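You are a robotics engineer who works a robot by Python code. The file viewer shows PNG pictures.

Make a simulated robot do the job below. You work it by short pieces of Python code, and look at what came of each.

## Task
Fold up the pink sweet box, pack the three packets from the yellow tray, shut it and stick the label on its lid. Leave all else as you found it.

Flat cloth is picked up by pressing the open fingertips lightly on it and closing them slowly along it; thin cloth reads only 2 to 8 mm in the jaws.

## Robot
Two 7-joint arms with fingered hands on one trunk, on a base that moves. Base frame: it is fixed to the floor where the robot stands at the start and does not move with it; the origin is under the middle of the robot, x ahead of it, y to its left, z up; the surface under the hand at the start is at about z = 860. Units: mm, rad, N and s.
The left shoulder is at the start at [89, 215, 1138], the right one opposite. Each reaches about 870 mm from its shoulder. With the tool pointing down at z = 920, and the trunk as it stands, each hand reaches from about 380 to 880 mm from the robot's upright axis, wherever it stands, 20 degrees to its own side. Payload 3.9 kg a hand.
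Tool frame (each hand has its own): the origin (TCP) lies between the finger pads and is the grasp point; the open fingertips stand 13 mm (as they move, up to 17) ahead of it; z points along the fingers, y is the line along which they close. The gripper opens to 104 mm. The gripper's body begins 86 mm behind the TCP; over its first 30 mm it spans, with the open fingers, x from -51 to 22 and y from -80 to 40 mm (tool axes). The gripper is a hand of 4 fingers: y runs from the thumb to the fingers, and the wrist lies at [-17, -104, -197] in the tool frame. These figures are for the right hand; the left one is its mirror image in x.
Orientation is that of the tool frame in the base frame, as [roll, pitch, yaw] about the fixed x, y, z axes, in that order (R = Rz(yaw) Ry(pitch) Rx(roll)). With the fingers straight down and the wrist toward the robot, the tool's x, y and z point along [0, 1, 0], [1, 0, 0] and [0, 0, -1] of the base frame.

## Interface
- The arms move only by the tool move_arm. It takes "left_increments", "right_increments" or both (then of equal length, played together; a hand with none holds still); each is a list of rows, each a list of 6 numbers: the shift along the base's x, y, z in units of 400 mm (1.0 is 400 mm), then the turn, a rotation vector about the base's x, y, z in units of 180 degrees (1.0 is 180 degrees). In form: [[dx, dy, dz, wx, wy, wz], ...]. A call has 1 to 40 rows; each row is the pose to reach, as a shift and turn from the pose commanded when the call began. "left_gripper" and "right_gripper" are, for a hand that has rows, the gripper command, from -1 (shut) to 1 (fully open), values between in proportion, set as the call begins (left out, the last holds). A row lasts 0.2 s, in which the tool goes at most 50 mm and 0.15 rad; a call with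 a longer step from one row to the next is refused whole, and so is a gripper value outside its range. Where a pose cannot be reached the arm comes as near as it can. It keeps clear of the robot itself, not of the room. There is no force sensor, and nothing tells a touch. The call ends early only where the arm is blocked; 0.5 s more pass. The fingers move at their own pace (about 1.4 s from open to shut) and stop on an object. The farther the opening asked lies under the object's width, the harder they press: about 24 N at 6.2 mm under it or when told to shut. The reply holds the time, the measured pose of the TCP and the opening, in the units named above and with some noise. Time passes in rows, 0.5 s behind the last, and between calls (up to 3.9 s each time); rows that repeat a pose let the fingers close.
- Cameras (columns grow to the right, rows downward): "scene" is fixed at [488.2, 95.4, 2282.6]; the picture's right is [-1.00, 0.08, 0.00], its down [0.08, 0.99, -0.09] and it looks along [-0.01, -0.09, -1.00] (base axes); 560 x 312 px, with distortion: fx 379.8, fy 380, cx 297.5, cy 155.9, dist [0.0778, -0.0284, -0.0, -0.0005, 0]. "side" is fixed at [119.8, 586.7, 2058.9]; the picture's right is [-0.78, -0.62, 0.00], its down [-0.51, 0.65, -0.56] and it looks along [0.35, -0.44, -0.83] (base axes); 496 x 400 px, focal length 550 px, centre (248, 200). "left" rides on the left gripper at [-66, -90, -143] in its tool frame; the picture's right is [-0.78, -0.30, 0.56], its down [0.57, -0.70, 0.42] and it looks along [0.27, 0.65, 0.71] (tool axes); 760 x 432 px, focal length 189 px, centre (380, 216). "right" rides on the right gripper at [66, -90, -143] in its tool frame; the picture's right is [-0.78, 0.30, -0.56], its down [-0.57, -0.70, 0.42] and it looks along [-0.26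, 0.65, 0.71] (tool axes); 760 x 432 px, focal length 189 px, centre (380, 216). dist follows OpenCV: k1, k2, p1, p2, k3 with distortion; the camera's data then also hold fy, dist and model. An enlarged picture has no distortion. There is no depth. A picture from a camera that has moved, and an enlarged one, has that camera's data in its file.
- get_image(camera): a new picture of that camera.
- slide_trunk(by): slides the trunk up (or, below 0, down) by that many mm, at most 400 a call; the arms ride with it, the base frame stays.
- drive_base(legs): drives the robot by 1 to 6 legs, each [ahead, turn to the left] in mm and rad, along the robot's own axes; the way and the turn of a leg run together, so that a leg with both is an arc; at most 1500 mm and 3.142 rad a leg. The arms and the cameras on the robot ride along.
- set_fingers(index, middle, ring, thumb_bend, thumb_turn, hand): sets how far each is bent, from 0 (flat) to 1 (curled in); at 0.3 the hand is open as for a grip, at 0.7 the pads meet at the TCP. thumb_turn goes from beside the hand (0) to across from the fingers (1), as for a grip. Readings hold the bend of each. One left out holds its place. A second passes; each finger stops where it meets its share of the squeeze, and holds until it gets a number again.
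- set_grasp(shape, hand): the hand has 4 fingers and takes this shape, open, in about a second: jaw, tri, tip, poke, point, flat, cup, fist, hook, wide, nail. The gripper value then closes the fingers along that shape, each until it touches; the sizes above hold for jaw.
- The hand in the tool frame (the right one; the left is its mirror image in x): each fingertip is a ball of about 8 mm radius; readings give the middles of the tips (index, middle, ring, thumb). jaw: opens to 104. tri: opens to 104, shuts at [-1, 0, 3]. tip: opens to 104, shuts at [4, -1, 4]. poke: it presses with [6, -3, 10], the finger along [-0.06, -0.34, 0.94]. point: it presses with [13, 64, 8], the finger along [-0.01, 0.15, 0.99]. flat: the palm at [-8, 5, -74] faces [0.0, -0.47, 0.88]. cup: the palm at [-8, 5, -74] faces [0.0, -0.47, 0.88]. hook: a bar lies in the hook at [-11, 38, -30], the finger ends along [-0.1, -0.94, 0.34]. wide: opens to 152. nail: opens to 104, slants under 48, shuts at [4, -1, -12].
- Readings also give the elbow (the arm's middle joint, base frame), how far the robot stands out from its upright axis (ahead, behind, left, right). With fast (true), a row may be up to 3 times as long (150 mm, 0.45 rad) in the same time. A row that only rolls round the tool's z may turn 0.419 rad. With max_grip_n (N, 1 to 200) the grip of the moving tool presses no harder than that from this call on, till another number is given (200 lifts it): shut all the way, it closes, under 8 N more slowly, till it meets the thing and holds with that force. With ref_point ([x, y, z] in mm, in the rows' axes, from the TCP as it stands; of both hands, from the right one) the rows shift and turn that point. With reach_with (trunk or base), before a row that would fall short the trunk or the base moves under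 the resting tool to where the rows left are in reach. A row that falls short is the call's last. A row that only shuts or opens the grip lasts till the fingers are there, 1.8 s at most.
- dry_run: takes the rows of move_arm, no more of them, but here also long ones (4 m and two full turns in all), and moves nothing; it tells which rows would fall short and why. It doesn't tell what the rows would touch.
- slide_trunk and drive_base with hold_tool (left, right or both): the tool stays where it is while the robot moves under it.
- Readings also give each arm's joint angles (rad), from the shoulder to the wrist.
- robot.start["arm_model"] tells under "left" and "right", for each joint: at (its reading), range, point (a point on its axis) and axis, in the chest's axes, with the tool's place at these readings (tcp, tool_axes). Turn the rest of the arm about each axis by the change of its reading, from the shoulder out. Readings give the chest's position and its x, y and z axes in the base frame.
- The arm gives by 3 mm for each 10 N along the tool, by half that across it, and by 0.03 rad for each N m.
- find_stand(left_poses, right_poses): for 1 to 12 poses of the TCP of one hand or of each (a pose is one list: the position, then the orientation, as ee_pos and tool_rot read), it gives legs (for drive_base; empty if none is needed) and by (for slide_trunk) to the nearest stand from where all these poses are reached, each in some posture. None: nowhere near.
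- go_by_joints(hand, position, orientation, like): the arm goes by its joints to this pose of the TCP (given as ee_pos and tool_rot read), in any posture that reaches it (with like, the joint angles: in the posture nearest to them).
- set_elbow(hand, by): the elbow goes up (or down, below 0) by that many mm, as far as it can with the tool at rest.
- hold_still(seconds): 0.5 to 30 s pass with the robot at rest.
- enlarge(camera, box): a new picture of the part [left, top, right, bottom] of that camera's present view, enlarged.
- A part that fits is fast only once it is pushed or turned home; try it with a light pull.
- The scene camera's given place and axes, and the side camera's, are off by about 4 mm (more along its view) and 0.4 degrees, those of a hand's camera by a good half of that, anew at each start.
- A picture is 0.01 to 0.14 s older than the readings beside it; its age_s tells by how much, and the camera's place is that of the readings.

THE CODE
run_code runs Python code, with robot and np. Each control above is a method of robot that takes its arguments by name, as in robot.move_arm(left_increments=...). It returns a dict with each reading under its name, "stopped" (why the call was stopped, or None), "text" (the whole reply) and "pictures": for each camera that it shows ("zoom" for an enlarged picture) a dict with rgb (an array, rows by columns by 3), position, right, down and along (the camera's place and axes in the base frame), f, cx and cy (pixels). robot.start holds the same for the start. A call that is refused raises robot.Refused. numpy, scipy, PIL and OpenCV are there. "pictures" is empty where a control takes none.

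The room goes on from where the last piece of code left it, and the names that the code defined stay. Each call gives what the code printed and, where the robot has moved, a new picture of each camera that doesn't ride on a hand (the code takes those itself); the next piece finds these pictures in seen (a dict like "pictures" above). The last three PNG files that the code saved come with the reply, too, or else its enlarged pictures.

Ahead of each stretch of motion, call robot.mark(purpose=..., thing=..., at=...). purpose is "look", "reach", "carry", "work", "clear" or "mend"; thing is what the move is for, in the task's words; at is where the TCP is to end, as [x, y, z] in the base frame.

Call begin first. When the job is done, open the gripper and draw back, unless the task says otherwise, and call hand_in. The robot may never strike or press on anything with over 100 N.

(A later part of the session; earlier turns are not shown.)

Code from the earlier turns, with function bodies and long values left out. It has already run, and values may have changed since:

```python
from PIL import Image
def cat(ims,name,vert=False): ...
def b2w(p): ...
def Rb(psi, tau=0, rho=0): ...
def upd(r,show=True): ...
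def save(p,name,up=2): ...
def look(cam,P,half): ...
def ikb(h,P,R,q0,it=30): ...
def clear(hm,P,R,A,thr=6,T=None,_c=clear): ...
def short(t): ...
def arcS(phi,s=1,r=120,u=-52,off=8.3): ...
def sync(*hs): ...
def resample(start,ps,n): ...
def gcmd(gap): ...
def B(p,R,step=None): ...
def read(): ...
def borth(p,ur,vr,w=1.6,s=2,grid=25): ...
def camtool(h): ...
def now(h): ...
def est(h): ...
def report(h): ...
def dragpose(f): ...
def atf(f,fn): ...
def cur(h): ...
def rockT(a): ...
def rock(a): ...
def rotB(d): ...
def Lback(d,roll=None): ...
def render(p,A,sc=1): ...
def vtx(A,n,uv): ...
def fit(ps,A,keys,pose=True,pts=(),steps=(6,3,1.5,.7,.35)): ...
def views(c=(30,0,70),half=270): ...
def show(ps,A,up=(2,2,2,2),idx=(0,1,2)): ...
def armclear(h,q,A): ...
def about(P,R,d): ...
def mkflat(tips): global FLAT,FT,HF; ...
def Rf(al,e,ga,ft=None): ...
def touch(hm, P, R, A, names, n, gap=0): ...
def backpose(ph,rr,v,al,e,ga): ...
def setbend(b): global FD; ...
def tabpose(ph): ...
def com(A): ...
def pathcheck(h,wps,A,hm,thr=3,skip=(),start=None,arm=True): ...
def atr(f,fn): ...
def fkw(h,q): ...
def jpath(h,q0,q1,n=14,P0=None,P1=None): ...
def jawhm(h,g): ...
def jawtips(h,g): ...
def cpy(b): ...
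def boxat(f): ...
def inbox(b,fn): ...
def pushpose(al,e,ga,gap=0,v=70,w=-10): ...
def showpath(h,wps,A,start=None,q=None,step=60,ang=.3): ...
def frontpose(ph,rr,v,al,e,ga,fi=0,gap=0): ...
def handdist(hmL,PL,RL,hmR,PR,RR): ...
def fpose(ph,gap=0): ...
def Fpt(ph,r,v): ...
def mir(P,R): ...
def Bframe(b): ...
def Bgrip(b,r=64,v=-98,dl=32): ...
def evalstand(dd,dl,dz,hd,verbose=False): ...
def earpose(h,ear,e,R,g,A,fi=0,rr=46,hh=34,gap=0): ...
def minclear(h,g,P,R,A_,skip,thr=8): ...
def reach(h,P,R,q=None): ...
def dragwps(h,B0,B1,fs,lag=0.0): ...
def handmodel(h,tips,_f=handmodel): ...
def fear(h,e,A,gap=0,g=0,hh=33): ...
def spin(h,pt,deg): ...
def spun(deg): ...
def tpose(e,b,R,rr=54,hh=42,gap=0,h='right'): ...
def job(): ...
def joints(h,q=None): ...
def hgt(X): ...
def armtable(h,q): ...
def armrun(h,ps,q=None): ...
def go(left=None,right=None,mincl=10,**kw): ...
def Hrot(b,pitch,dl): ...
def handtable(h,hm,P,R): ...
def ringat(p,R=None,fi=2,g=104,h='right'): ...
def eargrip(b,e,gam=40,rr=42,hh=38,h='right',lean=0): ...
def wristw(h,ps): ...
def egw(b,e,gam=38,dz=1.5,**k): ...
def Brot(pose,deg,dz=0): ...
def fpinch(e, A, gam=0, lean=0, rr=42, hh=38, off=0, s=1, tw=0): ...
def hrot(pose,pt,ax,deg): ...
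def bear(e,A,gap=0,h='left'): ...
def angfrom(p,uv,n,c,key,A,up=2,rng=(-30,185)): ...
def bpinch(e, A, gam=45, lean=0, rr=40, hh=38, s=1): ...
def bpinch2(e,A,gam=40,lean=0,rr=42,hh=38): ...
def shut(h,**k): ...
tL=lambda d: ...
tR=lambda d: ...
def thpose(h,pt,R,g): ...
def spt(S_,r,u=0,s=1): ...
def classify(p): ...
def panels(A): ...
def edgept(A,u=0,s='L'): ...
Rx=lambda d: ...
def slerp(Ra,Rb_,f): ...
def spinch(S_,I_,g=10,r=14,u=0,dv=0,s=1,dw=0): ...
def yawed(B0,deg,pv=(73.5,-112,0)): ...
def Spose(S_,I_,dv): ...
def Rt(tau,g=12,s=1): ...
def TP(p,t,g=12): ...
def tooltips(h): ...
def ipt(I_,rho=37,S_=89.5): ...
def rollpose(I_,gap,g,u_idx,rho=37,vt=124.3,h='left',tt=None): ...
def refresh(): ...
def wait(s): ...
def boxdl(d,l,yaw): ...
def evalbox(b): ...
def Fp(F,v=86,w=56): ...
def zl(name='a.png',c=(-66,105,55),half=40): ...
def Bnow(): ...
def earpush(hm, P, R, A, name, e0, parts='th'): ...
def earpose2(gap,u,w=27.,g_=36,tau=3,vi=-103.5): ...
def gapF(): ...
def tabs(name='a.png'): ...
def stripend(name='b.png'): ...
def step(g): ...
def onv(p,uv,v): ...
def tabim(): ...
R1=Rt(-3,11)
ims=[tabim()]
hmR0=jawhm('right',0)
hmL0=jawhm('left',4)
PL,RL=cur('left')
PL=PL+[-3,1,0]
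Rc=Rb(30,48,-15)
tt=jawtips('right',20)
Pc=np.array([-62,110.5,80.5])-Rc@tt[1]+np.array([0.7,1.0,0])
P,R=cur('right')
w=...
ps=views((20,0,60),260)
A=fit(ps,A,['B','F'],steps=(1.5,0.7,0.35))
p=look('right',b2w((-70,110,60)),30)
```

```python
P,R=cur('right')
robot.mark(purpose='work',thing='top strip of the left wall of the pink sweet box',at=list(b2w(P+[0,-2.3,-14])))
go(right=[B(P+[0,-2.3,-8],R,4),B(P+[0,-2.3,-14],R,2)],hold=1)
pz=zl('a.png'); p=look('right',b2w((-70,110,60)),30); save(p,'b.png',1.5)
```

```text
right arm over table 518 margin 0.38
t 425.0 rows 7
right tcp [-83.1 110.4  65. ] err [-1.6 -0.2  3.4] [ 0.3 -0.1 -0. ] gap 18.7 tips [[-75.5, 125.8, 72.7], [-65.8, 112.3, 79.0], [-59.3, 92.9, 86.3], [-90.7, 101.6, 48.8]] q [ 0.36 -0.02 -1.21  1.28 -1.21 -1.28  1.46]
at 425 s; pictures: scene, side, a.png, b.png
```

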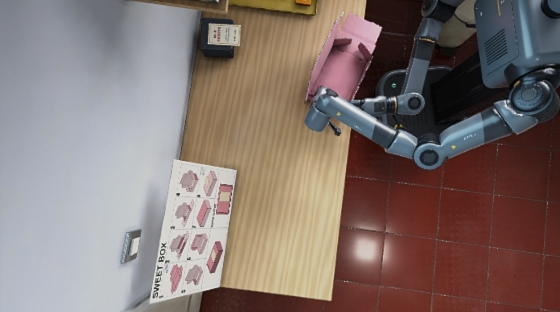

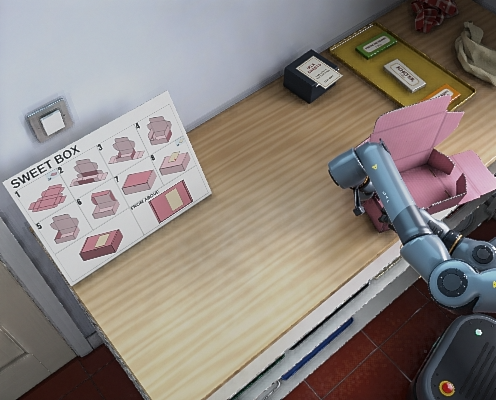

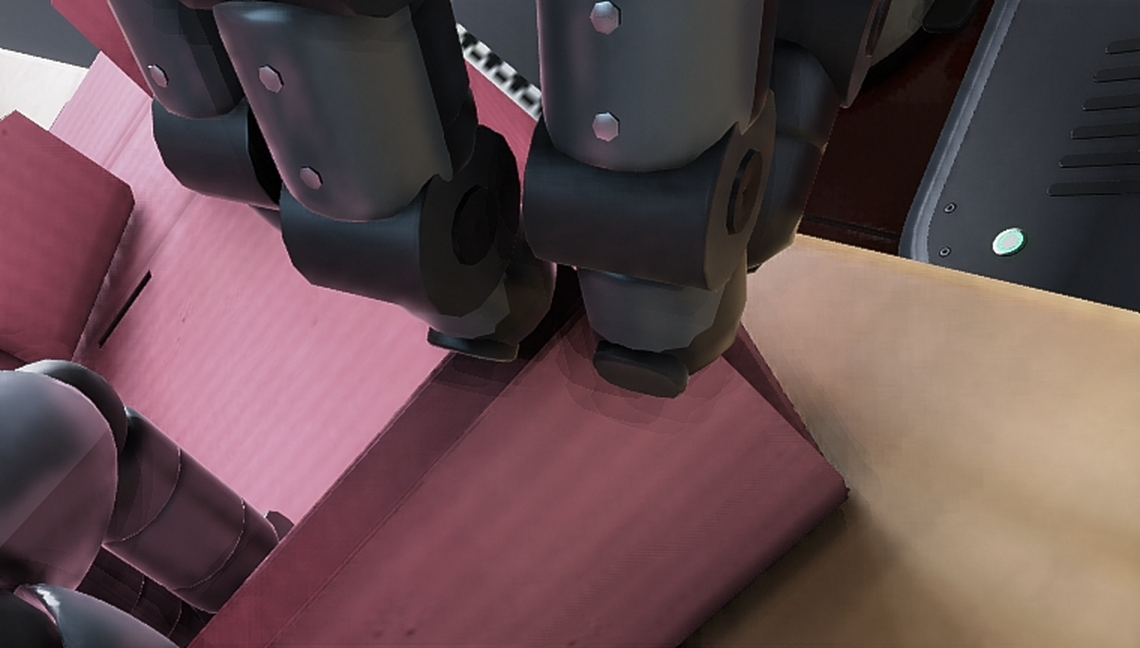

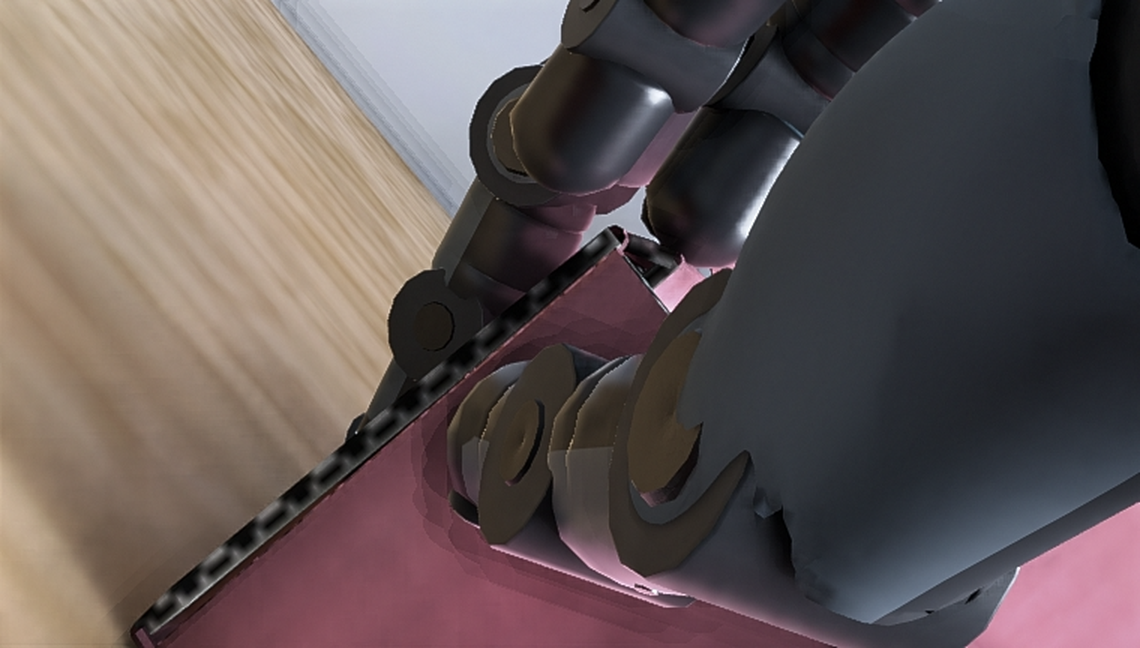

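```python
def rview(name='b.png'):
    p=look('right',b2w((-70,110,66)),12); Image.fromarray(p['rgb']).crop((230,66,530,366)).resize((750,750),Image.LANCZOS).save(name); return Image.open(name).copy()
ims=[rview()]
r=robot.move_arm(left_increments=[[0]*6]*3,left_gripper=gcmd(11.5)); upd(r,False); report('left'); report('right'); print(Bnow())
ims.append(rview()); cat(ims,'b.png'); pz=zl('a.png')
```

```text
left tcp [ 16.5 111.8  17.5] err [-2.   0.1  0.5] [-0.  -0.1 -0.3] gap 12.3 tips [[9.2, 99.7, 12.6], [27.4, 100.5, 16.0], [46.4, 100.9, 22.6], [17.7, 124.8, 16.8]] q [ 0.86  0.53 -0.78  1.22  1.55 -1.39 -1.62]
right tcp [-83.7 110.2  64.5] err [-2.2 -0.4  2.9] [ 0.3 -0.   0. ] gap 21.3 tips [[-78.0, 124.7, 70.6], [-65.4, 112.7, 79.7], [-63.1, 90.4, 82.1], [-89.8, 102.7, 51.7]] q [ 0.36 -0.02 -1.21  1.28 -1.21 -1.28  1.46]
{'B': 82.5, 'lid': 0.0, 'wL': 17, 'wR': 0, 'tuck': 0, 'SL': 91.5, 'SR': 0, 'F': 84.5, 'eFL': 92, 'eFR': 60, 'eBR': 56, 'eBL': 92, 'IL': 180, 'roll': 0, 'pitch': 0.0} shift [0. 0. 0.] dth 0.0 edge u -70.7
82.55
at 426 s; pictures: scene, side, b.png, a.png
```

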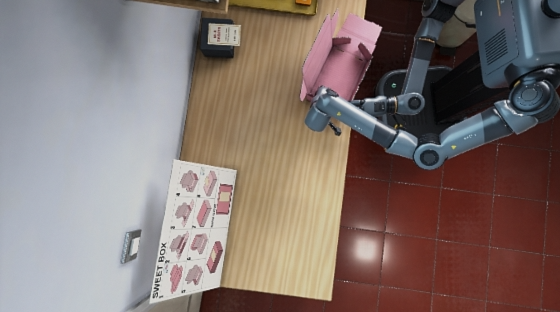

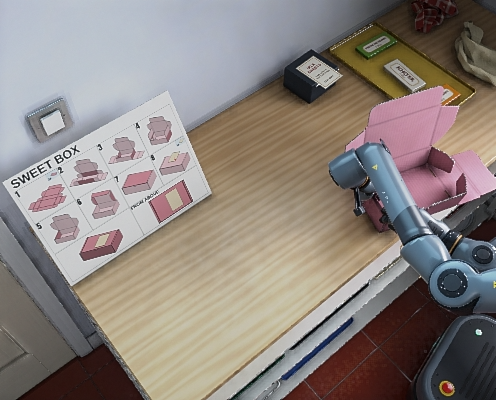

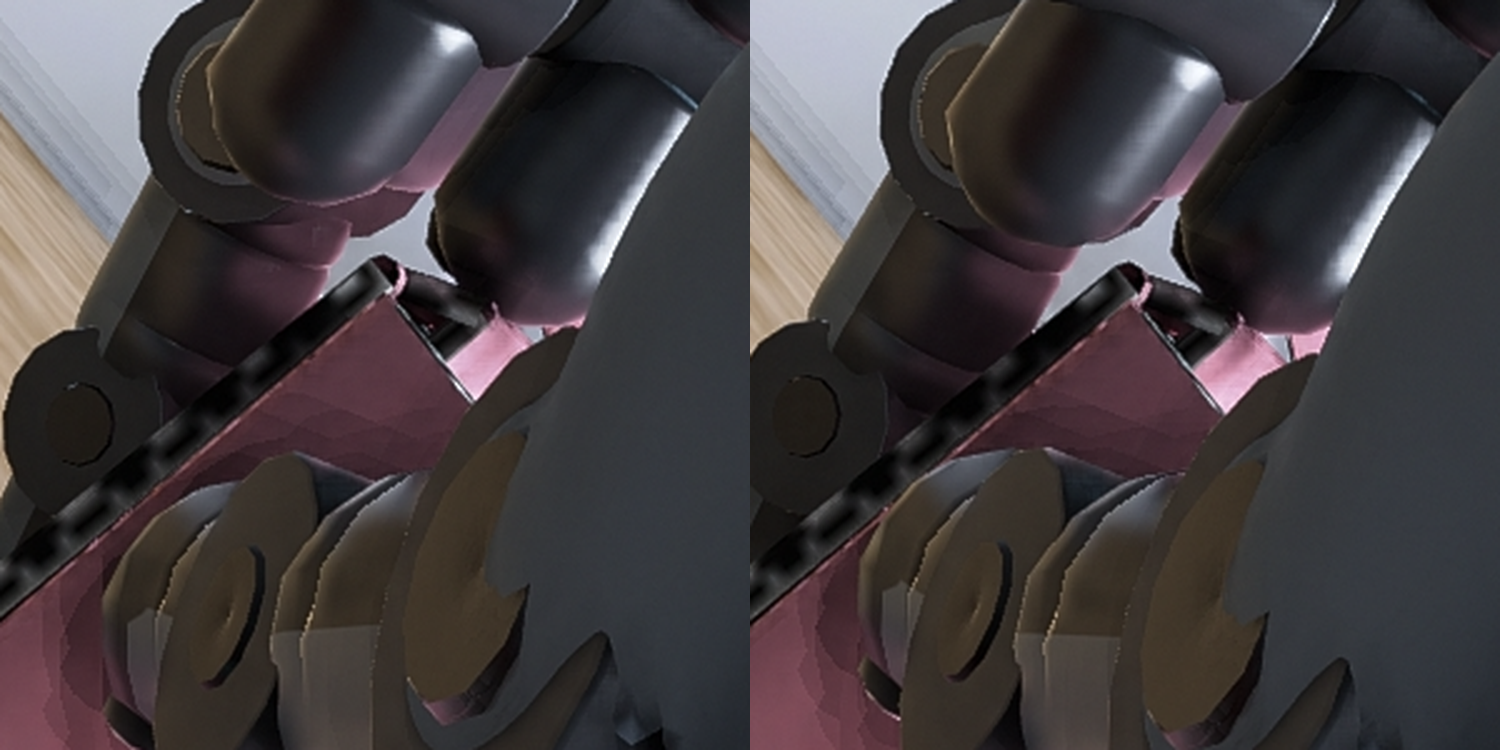

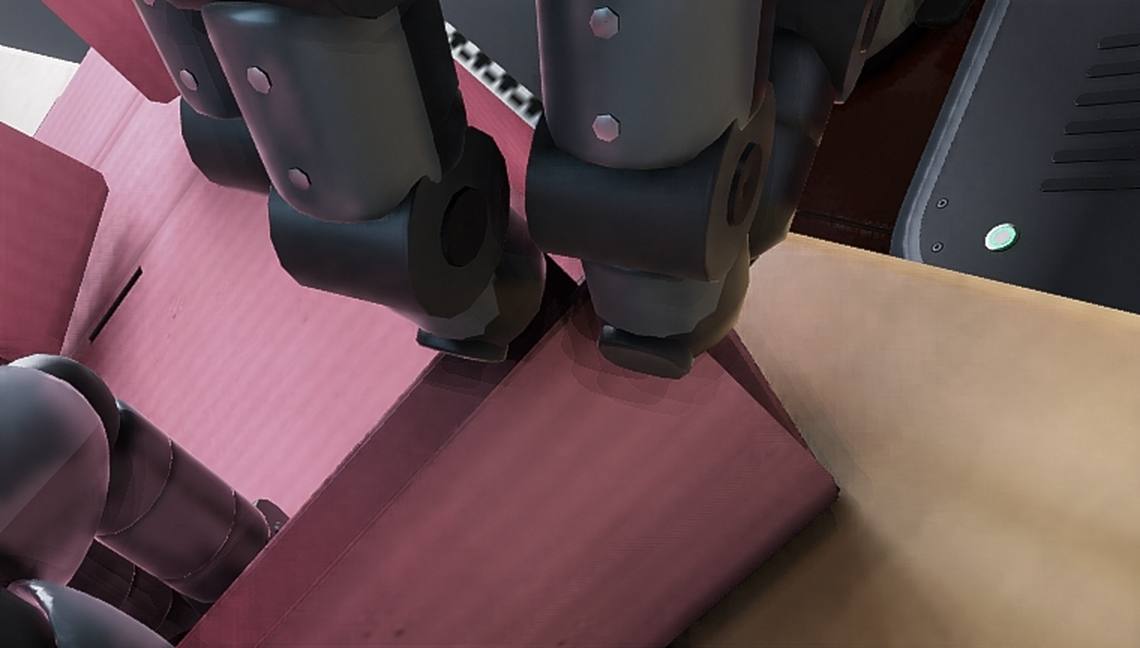

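```python
ims=[rview()]
P,R=cur('right')
go(right=[B(P+[0,-0.5,-7],R,2.4)],hold=1); report('left'); print(Bnow())
ims.append(rview()); cat(ims,'b.png'); pz=zl('a.png')
```

```text
right arm over table 512 margin 0.38
t 427.1 rows 4
right tcp [-85.1 111.5  59.2] err [-3.7  1.4  4.6] [ 0.6 -0.5  0.2] gap 23.1 tips [[-77.9, 127.8, 67.2], [-64.6, 115.0, 76.3], [-61.9, 93.7, 79.7], [-92.2, 102.5, 45.7]] q [ 0.36 -0.02 -1.22  1.25 -1.22 -1.28  1.48]
left tcp [ 16.5 112.5  17.5] err [-2.   0.8  0.5] [-0.  -0.1 -0.3] gap 11.8 tips [[8.3, 101.7, 12.4], [27.3, 101.2, 16.0], [46.4, 101.6, 22.5], [17.7, 123.2, 16.3]] q [ 0.86  0.53 -0.78  1.21  1.55 -1.39 -1.63]
{'B': 82.6, 'lid': 0.0, 'wL': 17, 'wR': 0, 'tuck': 0, 'SL': 91.5, 'SR': 0, 'F': 84.5, 'eFL': 92, 'eFR': 60, 'eBR': 56, 'eBL': 92, 'IL': 180, 'roll': 0, 'pitch': 0.0} shift [0. 0. 0.] dth 0.0 edge u -70.7
82.64999999999999
at 427 s; pictures: scene, side, b.png, a.png
```

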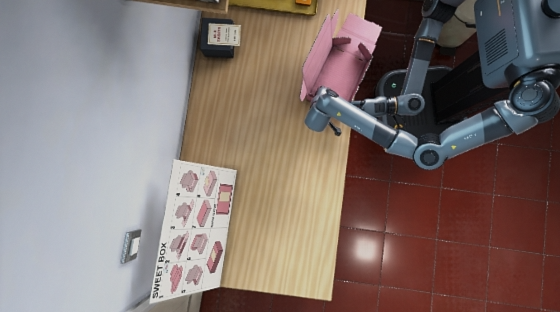

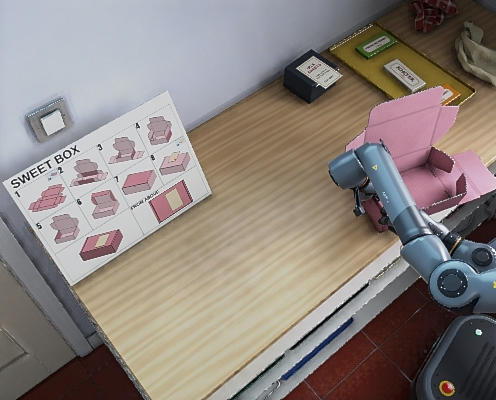

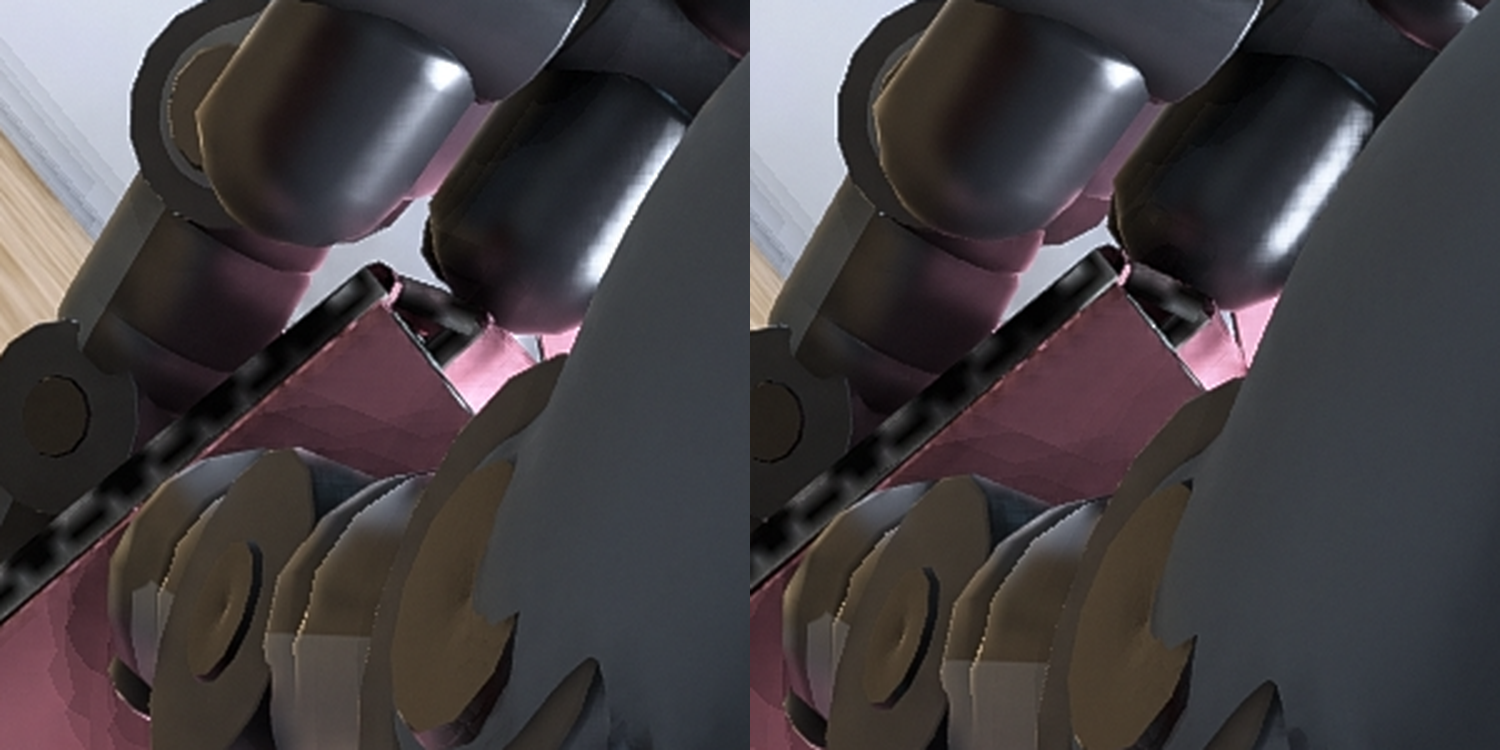

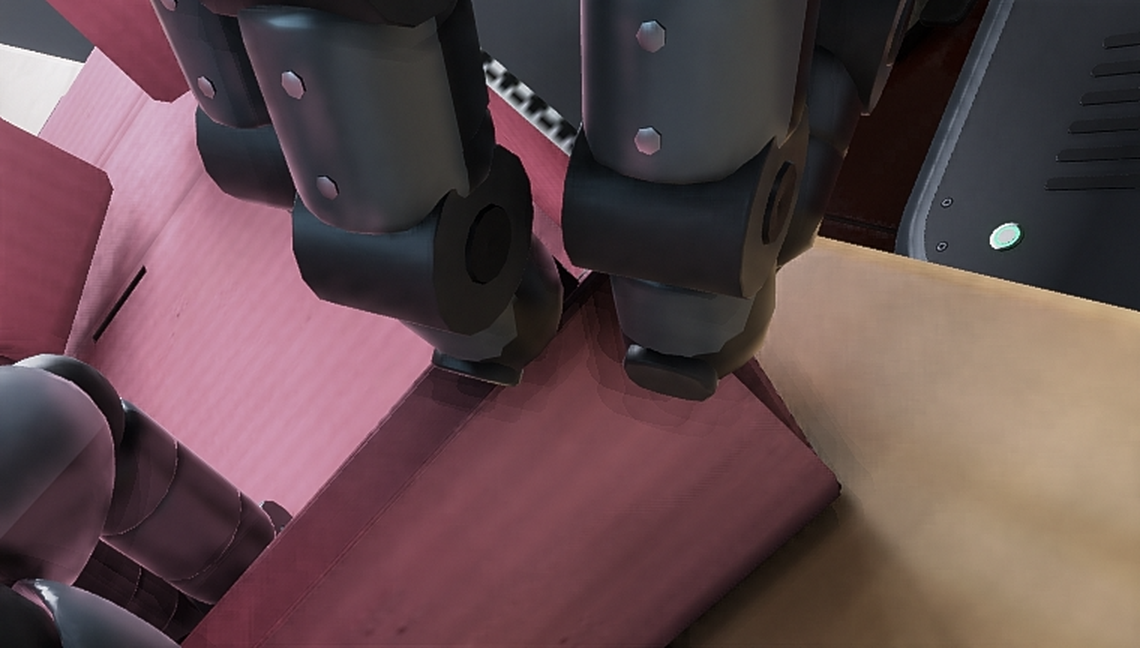

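```python
P,R=cur('right'); PL_,RL_=cur('left')
go(right=[B(P+[0,0,15],R,7.5)],rg=19)
r=robot.move_arm(left_increments=[[0]*6]*2,left_gripper=gcmd(18)); upd(r,False); report('left'); report('right')
ims=[rview()]; cat(ims,'b.png'); pz=zl('a.png')
```

```text
right arm over table 519 margin 0.38
t 428.7 rows 2
right tcp [-82.4 109.1  70.1] err [-0.9 -1.   0.5] [ 0.1  0.3 -0. ] gap 21.8 tips [[-76.6, 123.0, 76.9], [-64.8, 110.4, 86.0], [-60.5, 90.1, 88.3], [-88.6, 103.8, 59.1]] q [ 0.35 -0.01 -1.2   1.31 -1.2  -1.28  1.43]
left tcp [ 17.2 111.4  17. ] err [-1.3 -0.3 -0. ] [-0.2 -0.1 -0.3] gap 15.4 tips [[10.2, 93.2, 9.5], [28.6, 94.3, 12.4], [47.0, 96.5, 22.1], [18.5, 130.1, 15.0]] q [ 0.86  0.53 -0.78  1.22  1.55 -1.39 -1.62]
right tcp [-81.5 108.6  70. ] err [-0.  -1.5  0.4] [ 0.1  0.3 -0.1] gap 21.7 tips [[-75.7, 122.5, 76.8], [-63.9, 109.9, 85.9], [-59.6, 89.6, 88.2], [-87.7, 103.3, 59.0]] q [ 0.35 -0.01 -1.2   1.31 -1.2  -1.28  1.43]
at 431 s; pictures: scene, side, b.png, a.png
```

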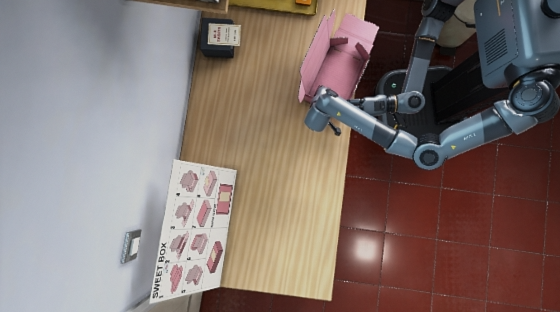

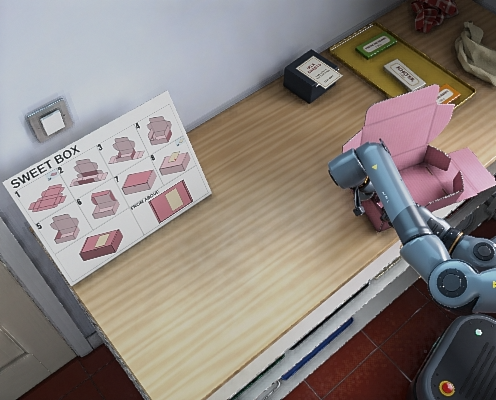

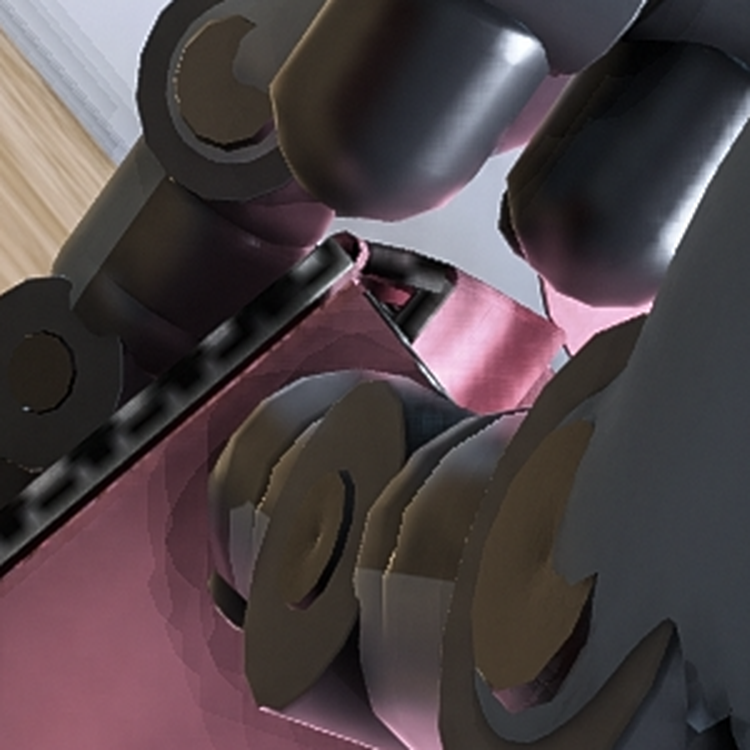

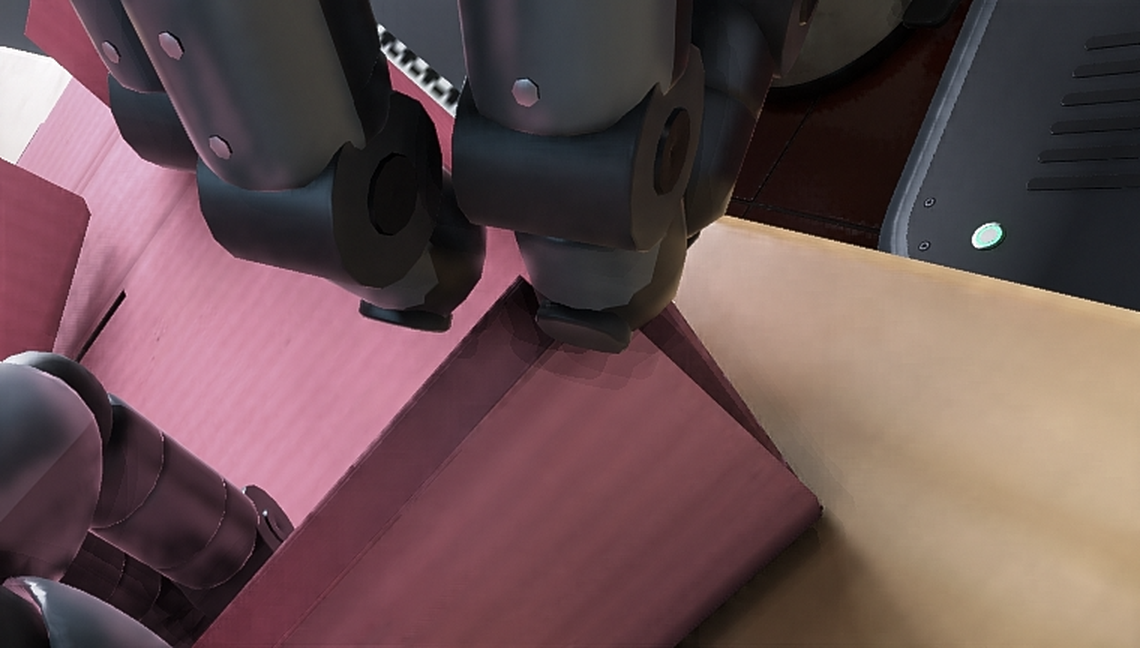

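```python
r=robot.move_arm(left_increments=[[0]*6]*2,left_gripper=gcmd(14.3)); upd(r,False); report('left'); report('right'); print(Bnow())
ims=[rview()]; cat(ims,'b.png'); pz=zl('a.png')
```

```text
left tcp [ 15.4 112.5  16.7] err [-3.1  0.9 -0.3] [-0.1 -0.  -0.3] gap 13.9 tips [[8.3, 100.3, 11.8], [26.7, 99.4, 14.9], [45.0, 101.5, 22.7], [15.5, 125.0, 15.4]] q [ 0.86  0.54 -0.78  1.22  1.55 -1.39 -1.62]
right tcp [-81.4 109.   69.8] err [ 0.1 -1.1  0.2] [ 0.1  0.3 -0. ] gap 19.7 tips [[-74.3, 125.0, 77.1], [-65.5, 109.0, 82.4], [-58.0, 92.0, 90.1], [-88.1, 100.9, 55.0]] q [ 0.35 -0.01 -1.2   1.31 -1.2  -1.28  1.43]
{'B': 81.0, 'lid': 0.0, 'wL': 17, 'wR': 0, 'tuck': 0, 'SL': 91.5, 'SR': 0, 'F': 84.5, 'eFL': 92, 'eFR': 60, 'eBR': 56, 'eBL': 92, 'IL': 180, 'roll': 0, 'pitch': 0.0} shift [0. 0. 0.] dth 0.0 edge u -70.7
81.05
at 432 s; pictures: scene, side, b.png, a.png
```

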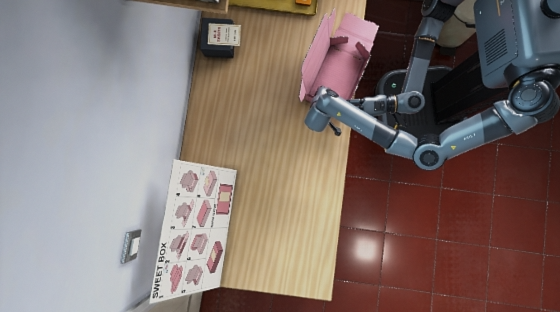

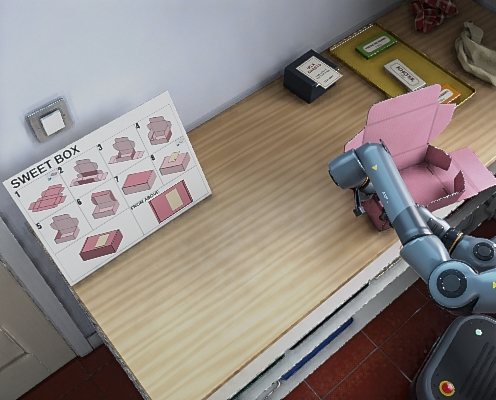

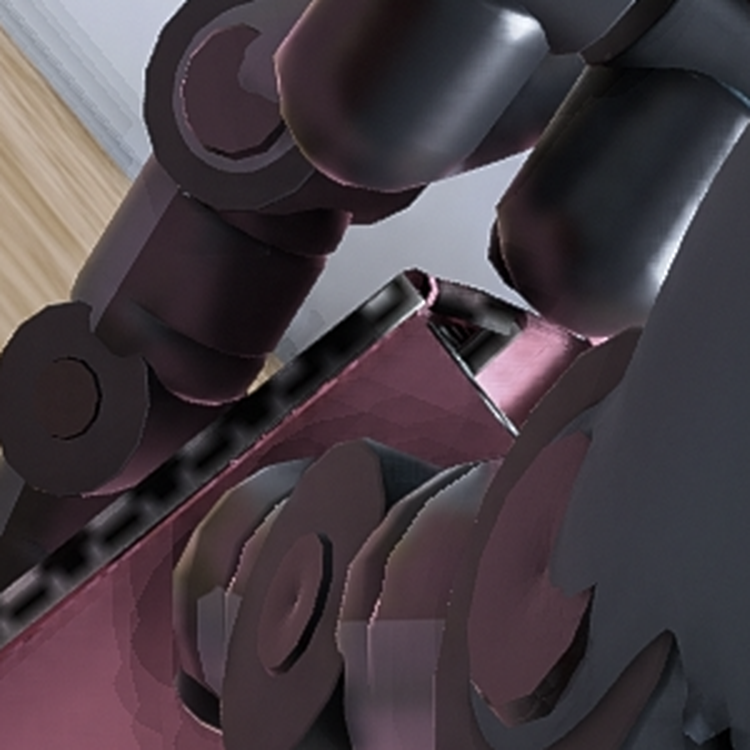

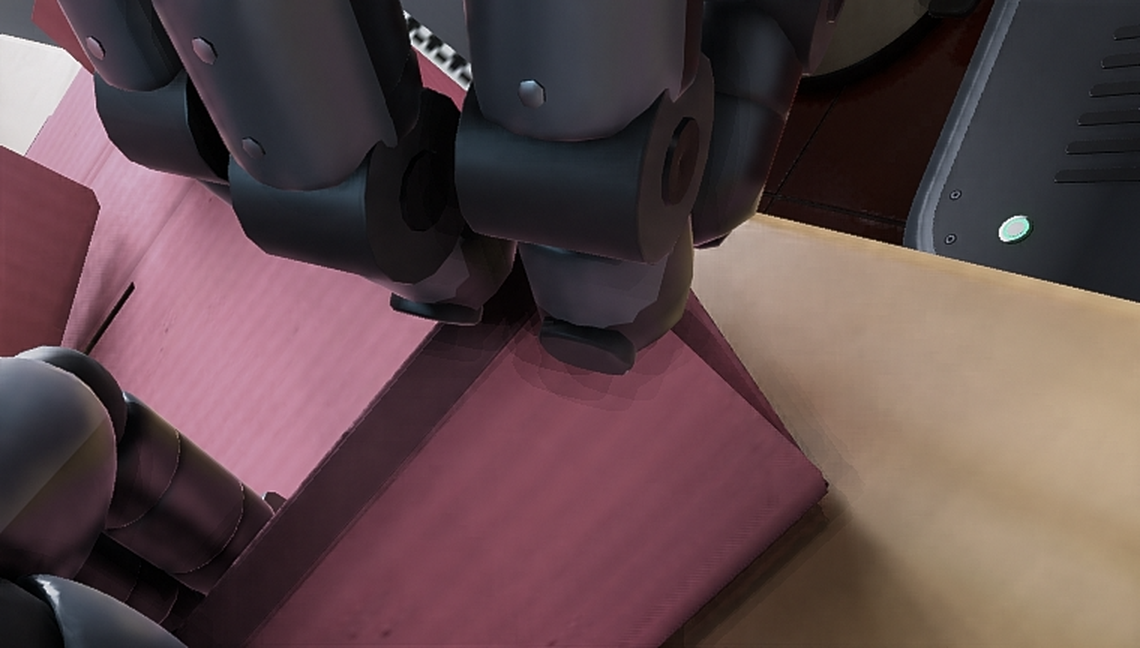

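```python
ims=[rview()]
P,R=cur('right')
go(right=[B(P+[0,-1.5,-8],R,2.7)],hold=0); ims.append(rview())
go(right=[B(P+[1,-4,-16],R,2.7)],hold=1); report('left'); print(Bnow())
ims.append(rview()); cat([i.resize((600,600)) for i in ims],'b.png'); pz=zl('a.png')
```

```text
right arm over table 518 margin 0.39
t 433.5 rows 4
right tcp [-84.1 107.4  66.1] err [-2.6 -1.2  4.5] [ 0.6 -0.2  0.2] gap 19.8 tips [[-77.2, 123.4, 73.6], [-65.4, 109.1, 80.5], [-60.8, 90.3, 86.5], [-91.5, 98.4, 50.3]] q [ 0.35 -0.01 -1.21  1.29 -1.22 -1.28  1.45]
right arm over table 511 margin 0.39
t 435.0 rows 5
right tcp [-84.9 106.3  63.5] err [-4.4  0.2  9.9] [ 0.8 -0.9  0.3] gap 20.0 tips [[-78.1, 122.3, 71.2], [-65.9, 108.1, 78.4], [-61.9, 89.1, 84.1], [-92.1, 97.4, 47.6]] q [ 0.35 -0.   -1.22  1.28 -1.23 -1.28  1.48]
left tcp [ 14.5 111.3  17.6] err [-4.  -0.4  0.6] [-0.1 -0.  -0.3] gap 14.3 tips [[6.5, 98.0, 11.0], [24.9, 96.9, 15.3], [43.5, 100.9, 22.0], [15.9, 127.9, 15.8]] q [ 0.86  0.54 -0.78  1.22  1.55 -1.39 -1.62]
{'B': 81.1, 'lid': 0.0, 'wL': 17, 'wR': 0, 'tuck': 0, 'SL': 91.5, 'SR': 0, 'F': 84.5, 'eFL': 92, 'eFR': 60, 'eBR': 56, 'eBL': 92, 'IL': 180, 'roll': 0, 'pitch': 0.0} shift [0. 0. 0.] dth 0.0 edge u -70.7
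81.14999999999999
at 435 s; pictures: scene, side, b.png, a.png
```

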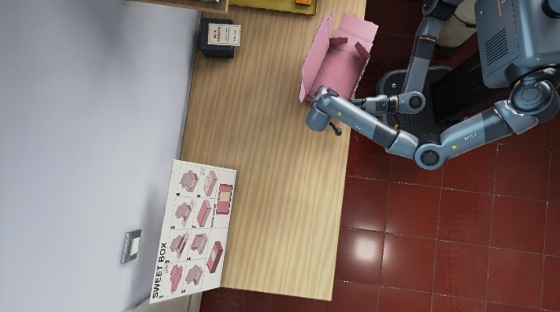

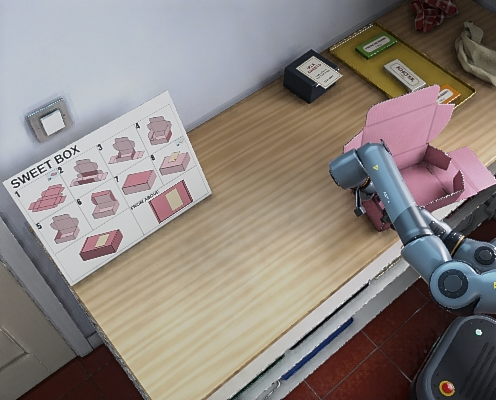

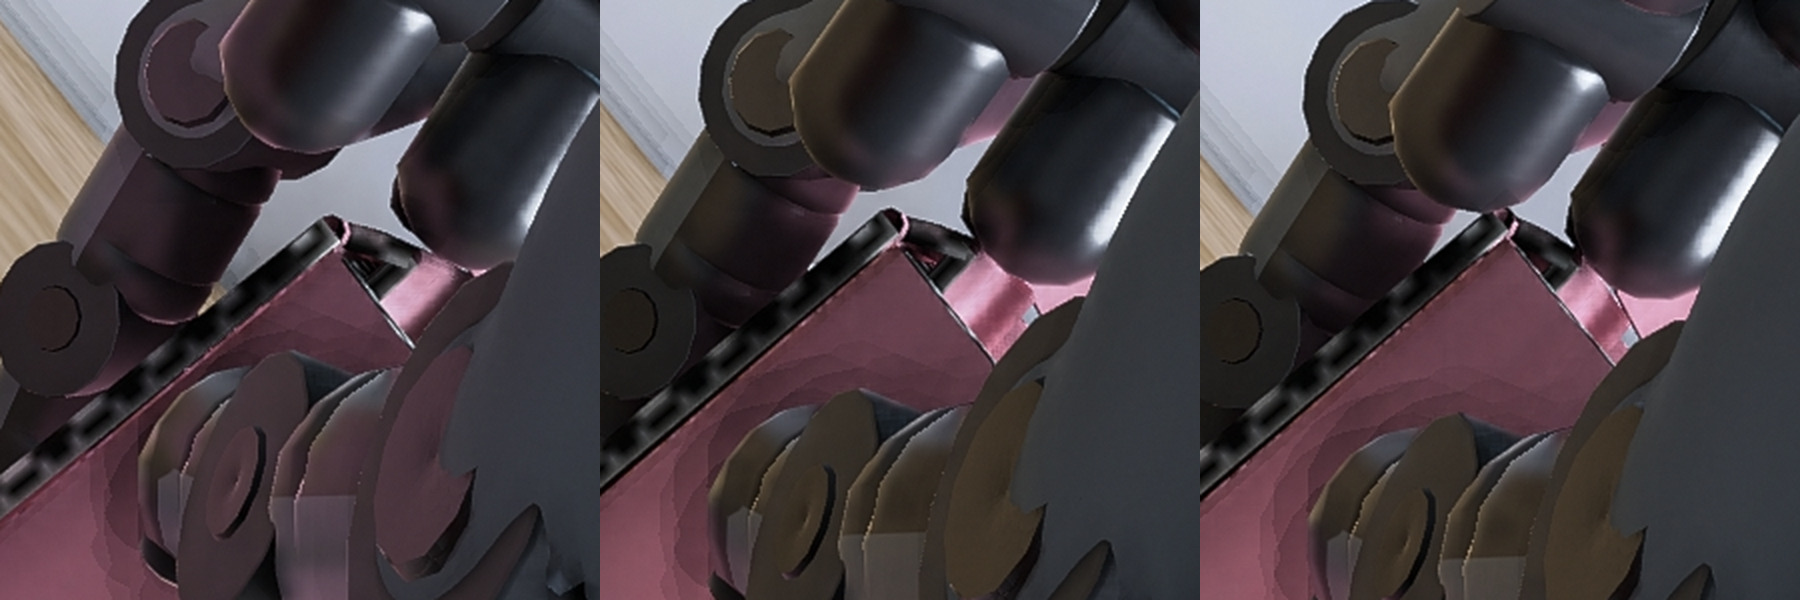

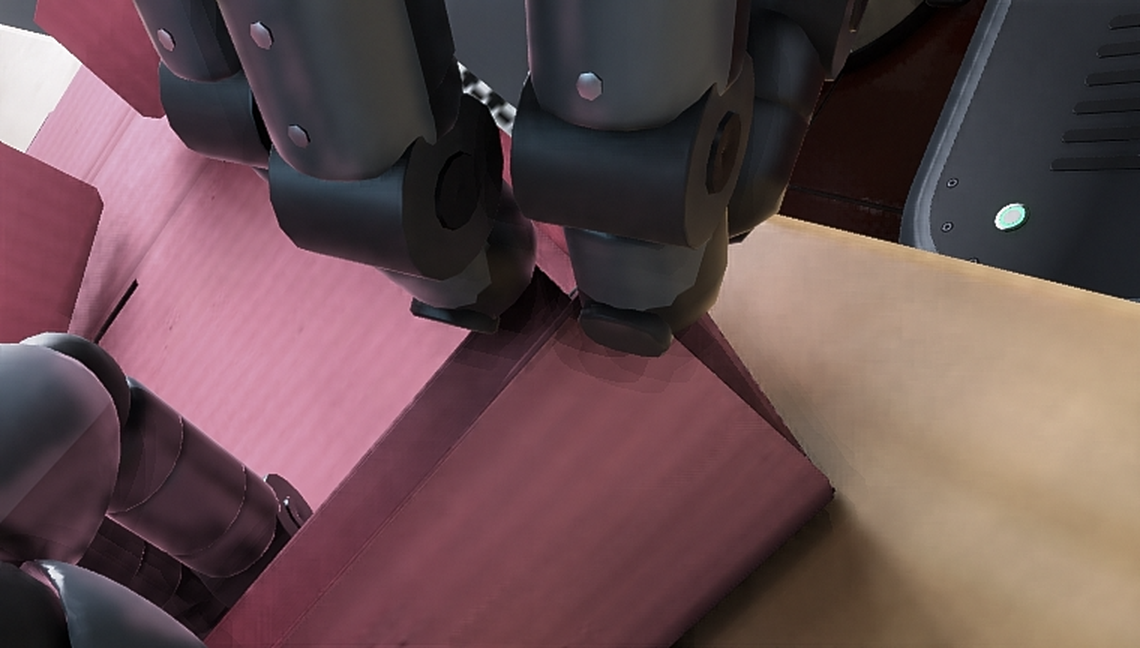

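```python
ims=[rview()]
P,R=cur('right')
go(right=[B(P+[1,0.5,-5],R,1.7)],hold=1); report('left'); print(Bnow())
ims.append(rview()); cat(ims,'b.png'); pz=zl('a.png')
```

```text
right arm over table 506 margin 0.39
t 436.5 rows 5
right tcp [-84.5 107.5  63.2] err [-5.1  0.9 14.6] [ 1.3 -1.5  0.1] gap 19.9 tips [[-77.8, 123.3, 71.1], [-65.7, 109.0, 78.3], [-61.8, 90.0, 83.9], [-91.7, 98.7, 47.1]] q [ 0.36 -0.01 -1.22  1.26 -1.24 -1.28  1.49]
left tcp [ 14.1 111.3  19.4] err [-4.4 -0.3  2.4] [ 0.1 -0.  -0.3] gap 14.3 tips [[6.1, 98.1, 12.8], [24.5, 96.9, 17.1], [42.9, 101.6, 23.6], [15.5, 127.9, 17.6]] q [ 0.86  0.54 -0.78  1.22  1.55 -1.39 -1.62]
{'B': 81.5, 'lid': 0.0, 'wL': 17, 'wR': 0, 'tuck': 0, 'SL': 91.5, 'SR': 0, 'F': 84.5, 'eFL': 92, 'eFR': 60, 'eBR': 56, 'eBL': 92, 'IL': 180, 'roll': 0, 'pitch': 0.0} shift [0. 0. 0.] dth 0.0 edge u -70.7
81.5
at 437 s; pictures: scene, side, b.png, a.png
```

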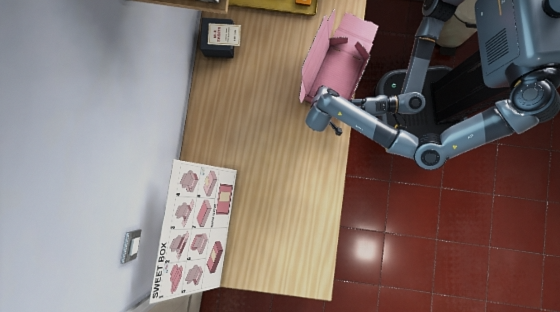

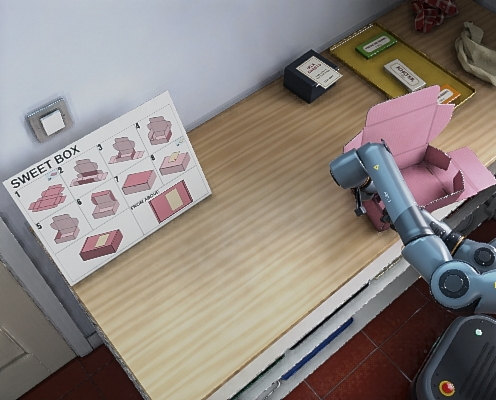

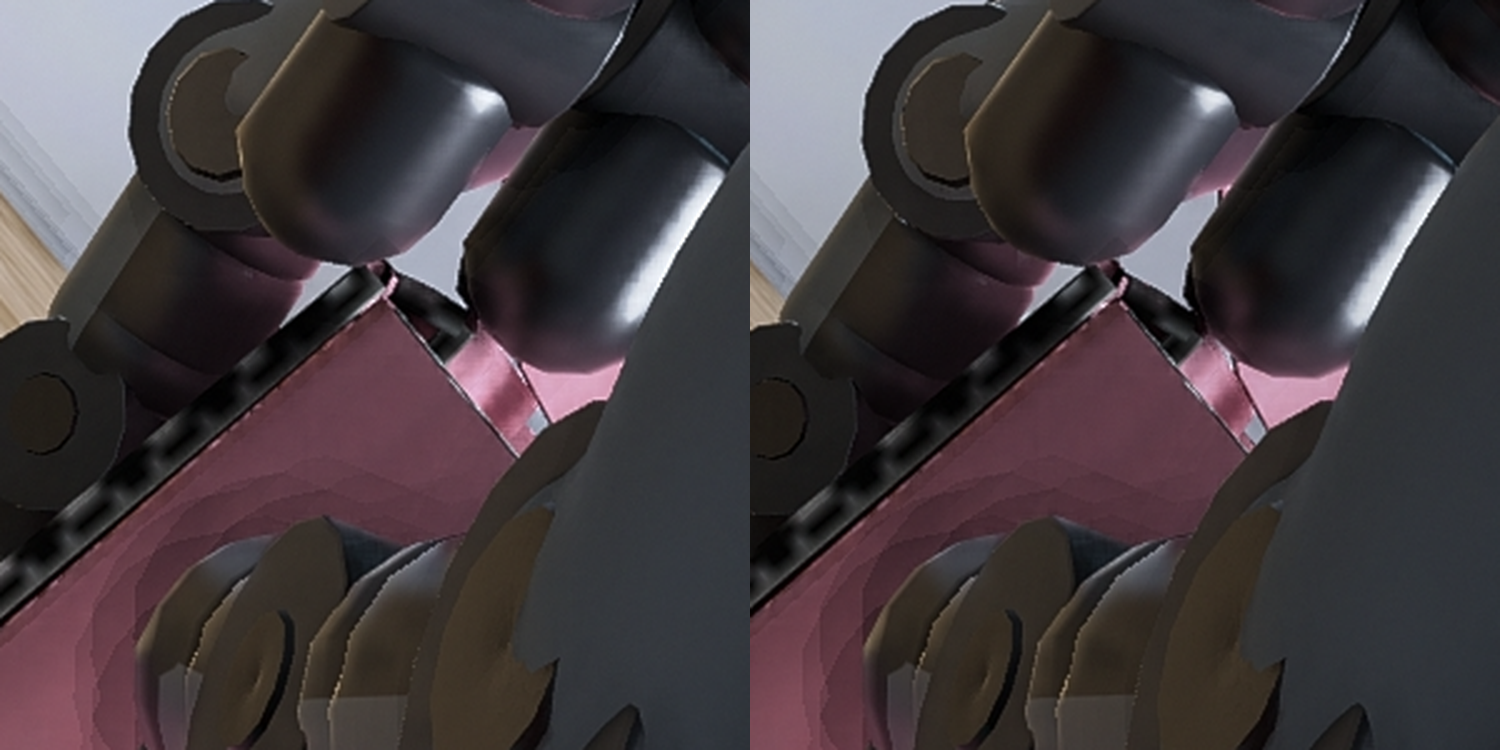

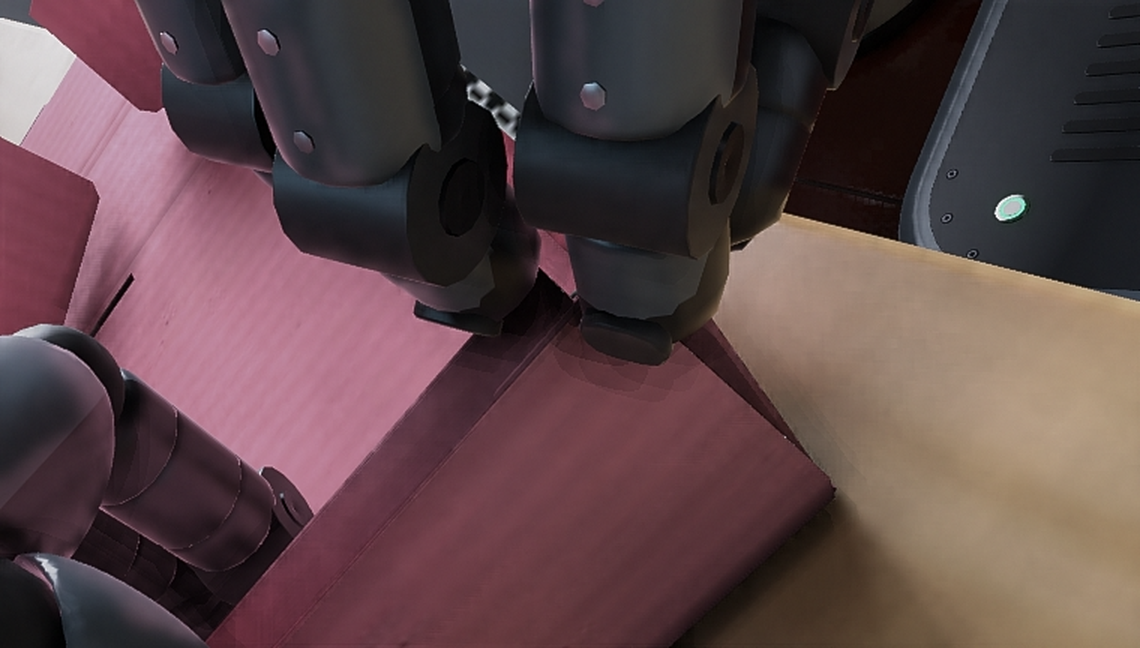

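```python
P,R=cur('right')
go(right=[B(P+[0,1.5,4],R,4)]); ims=[rview()]
for g in(10.5,6.5):
    r=robot.move_arm(left_increments=[[0]*6]*2,left_gripper=gcmd(g)); upd(r,False); report('left'); report('right'); ims.append(rview())
print(Bnow()); cat([i.resize((600,600)) for i in ims],'b.png'); pz=zl('a.png')
```

```text
right arm over table 508 margin 0.39
t 437.4 rows 2
right tcp [-81.9 108.7  65.9] err [-2.4  0.6 13.2] [ 1.2 -1.3  0.3] gap 19.3 tips [[-75.1, 124.6, 73.7], [-65.5, 109.0, 80.0], [-59.0, 91.4, 86.4], [-89.0, 99.9, 49.8]] q [ 0.36 -0.01 -1.21  1.27 -1.24 -1.28  1.48]
left tcp [ 14.9 111.6  18.5] err [-3.6 -0.   1.5] [-0.  -0.1 -0.5] gap 11.7 tips [[7.5, 99.1, 11.9], [26.0, 99.2, 17.5], [43.8, 101.3, 23.1], [16.1, 126.5, 16.5]] q [ 0.86  0.53 -0.78  1.21  1.55 -1.39 -1.63]
right tcp [-81.6 108.7  65.9] err [-2.2  0.6 13.2] [ 1.1 -1.2  0.3] gap 19.3 tips [[-74.9, 124.6, 73.6], [-65.3, 109.3, 78.6], [-58.8, 91.4, 86.5], [-88.8, 99.8, 49.8]] q [ 0.36 -0.01 -1.21  1.27 -1.23 -1.28  1.48]
left tcp [ 14.8 113.2  17. ] err [-3.7  1.5  0. ] [-0.  -0.  -0.4] gap 9.0 tips [[7.2, 104.0, 11.6], [25.2, 102.5, 16.2], [44.7, 103.4, 22.5], [15.5, 124.9, 15.1]] q [ 0.86  0.53 -0.78  1.21  1.55 -1.39 -1.63]
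right tcp [-81.8 108.8  65.7] err [-2.3  0.7 13.1] [ 1.1 -1.2  0.3] gap 19.3 tips [[-75.0, 124.7, 73.5], [-65.4, 109.5, 78.4], [-58.9, 91.5, 86.3], [-88.9, 100.0, 49.7]] q [ 0.36 -0.01 -1.21  1.27 -1.23 -1.28  1.48]
{'B': 82.2, 'lid': 0.0, 'wL': 17, 'wR': 0, 'tuck': 0, 'SL': 91.5, 'SR': 0, 'F': 84.5, 'eFL': 92, 'eFR': 60, 'eBR': 56, 'eBL': 92, 'IL': 180, 'roll': 0, 'pitch': 0.0} shift [0. 0. 0.] dth 0.0 edge u -70.7
82.19999999999999
at 440 s; pictures: scene, side, b.png, a.png
```

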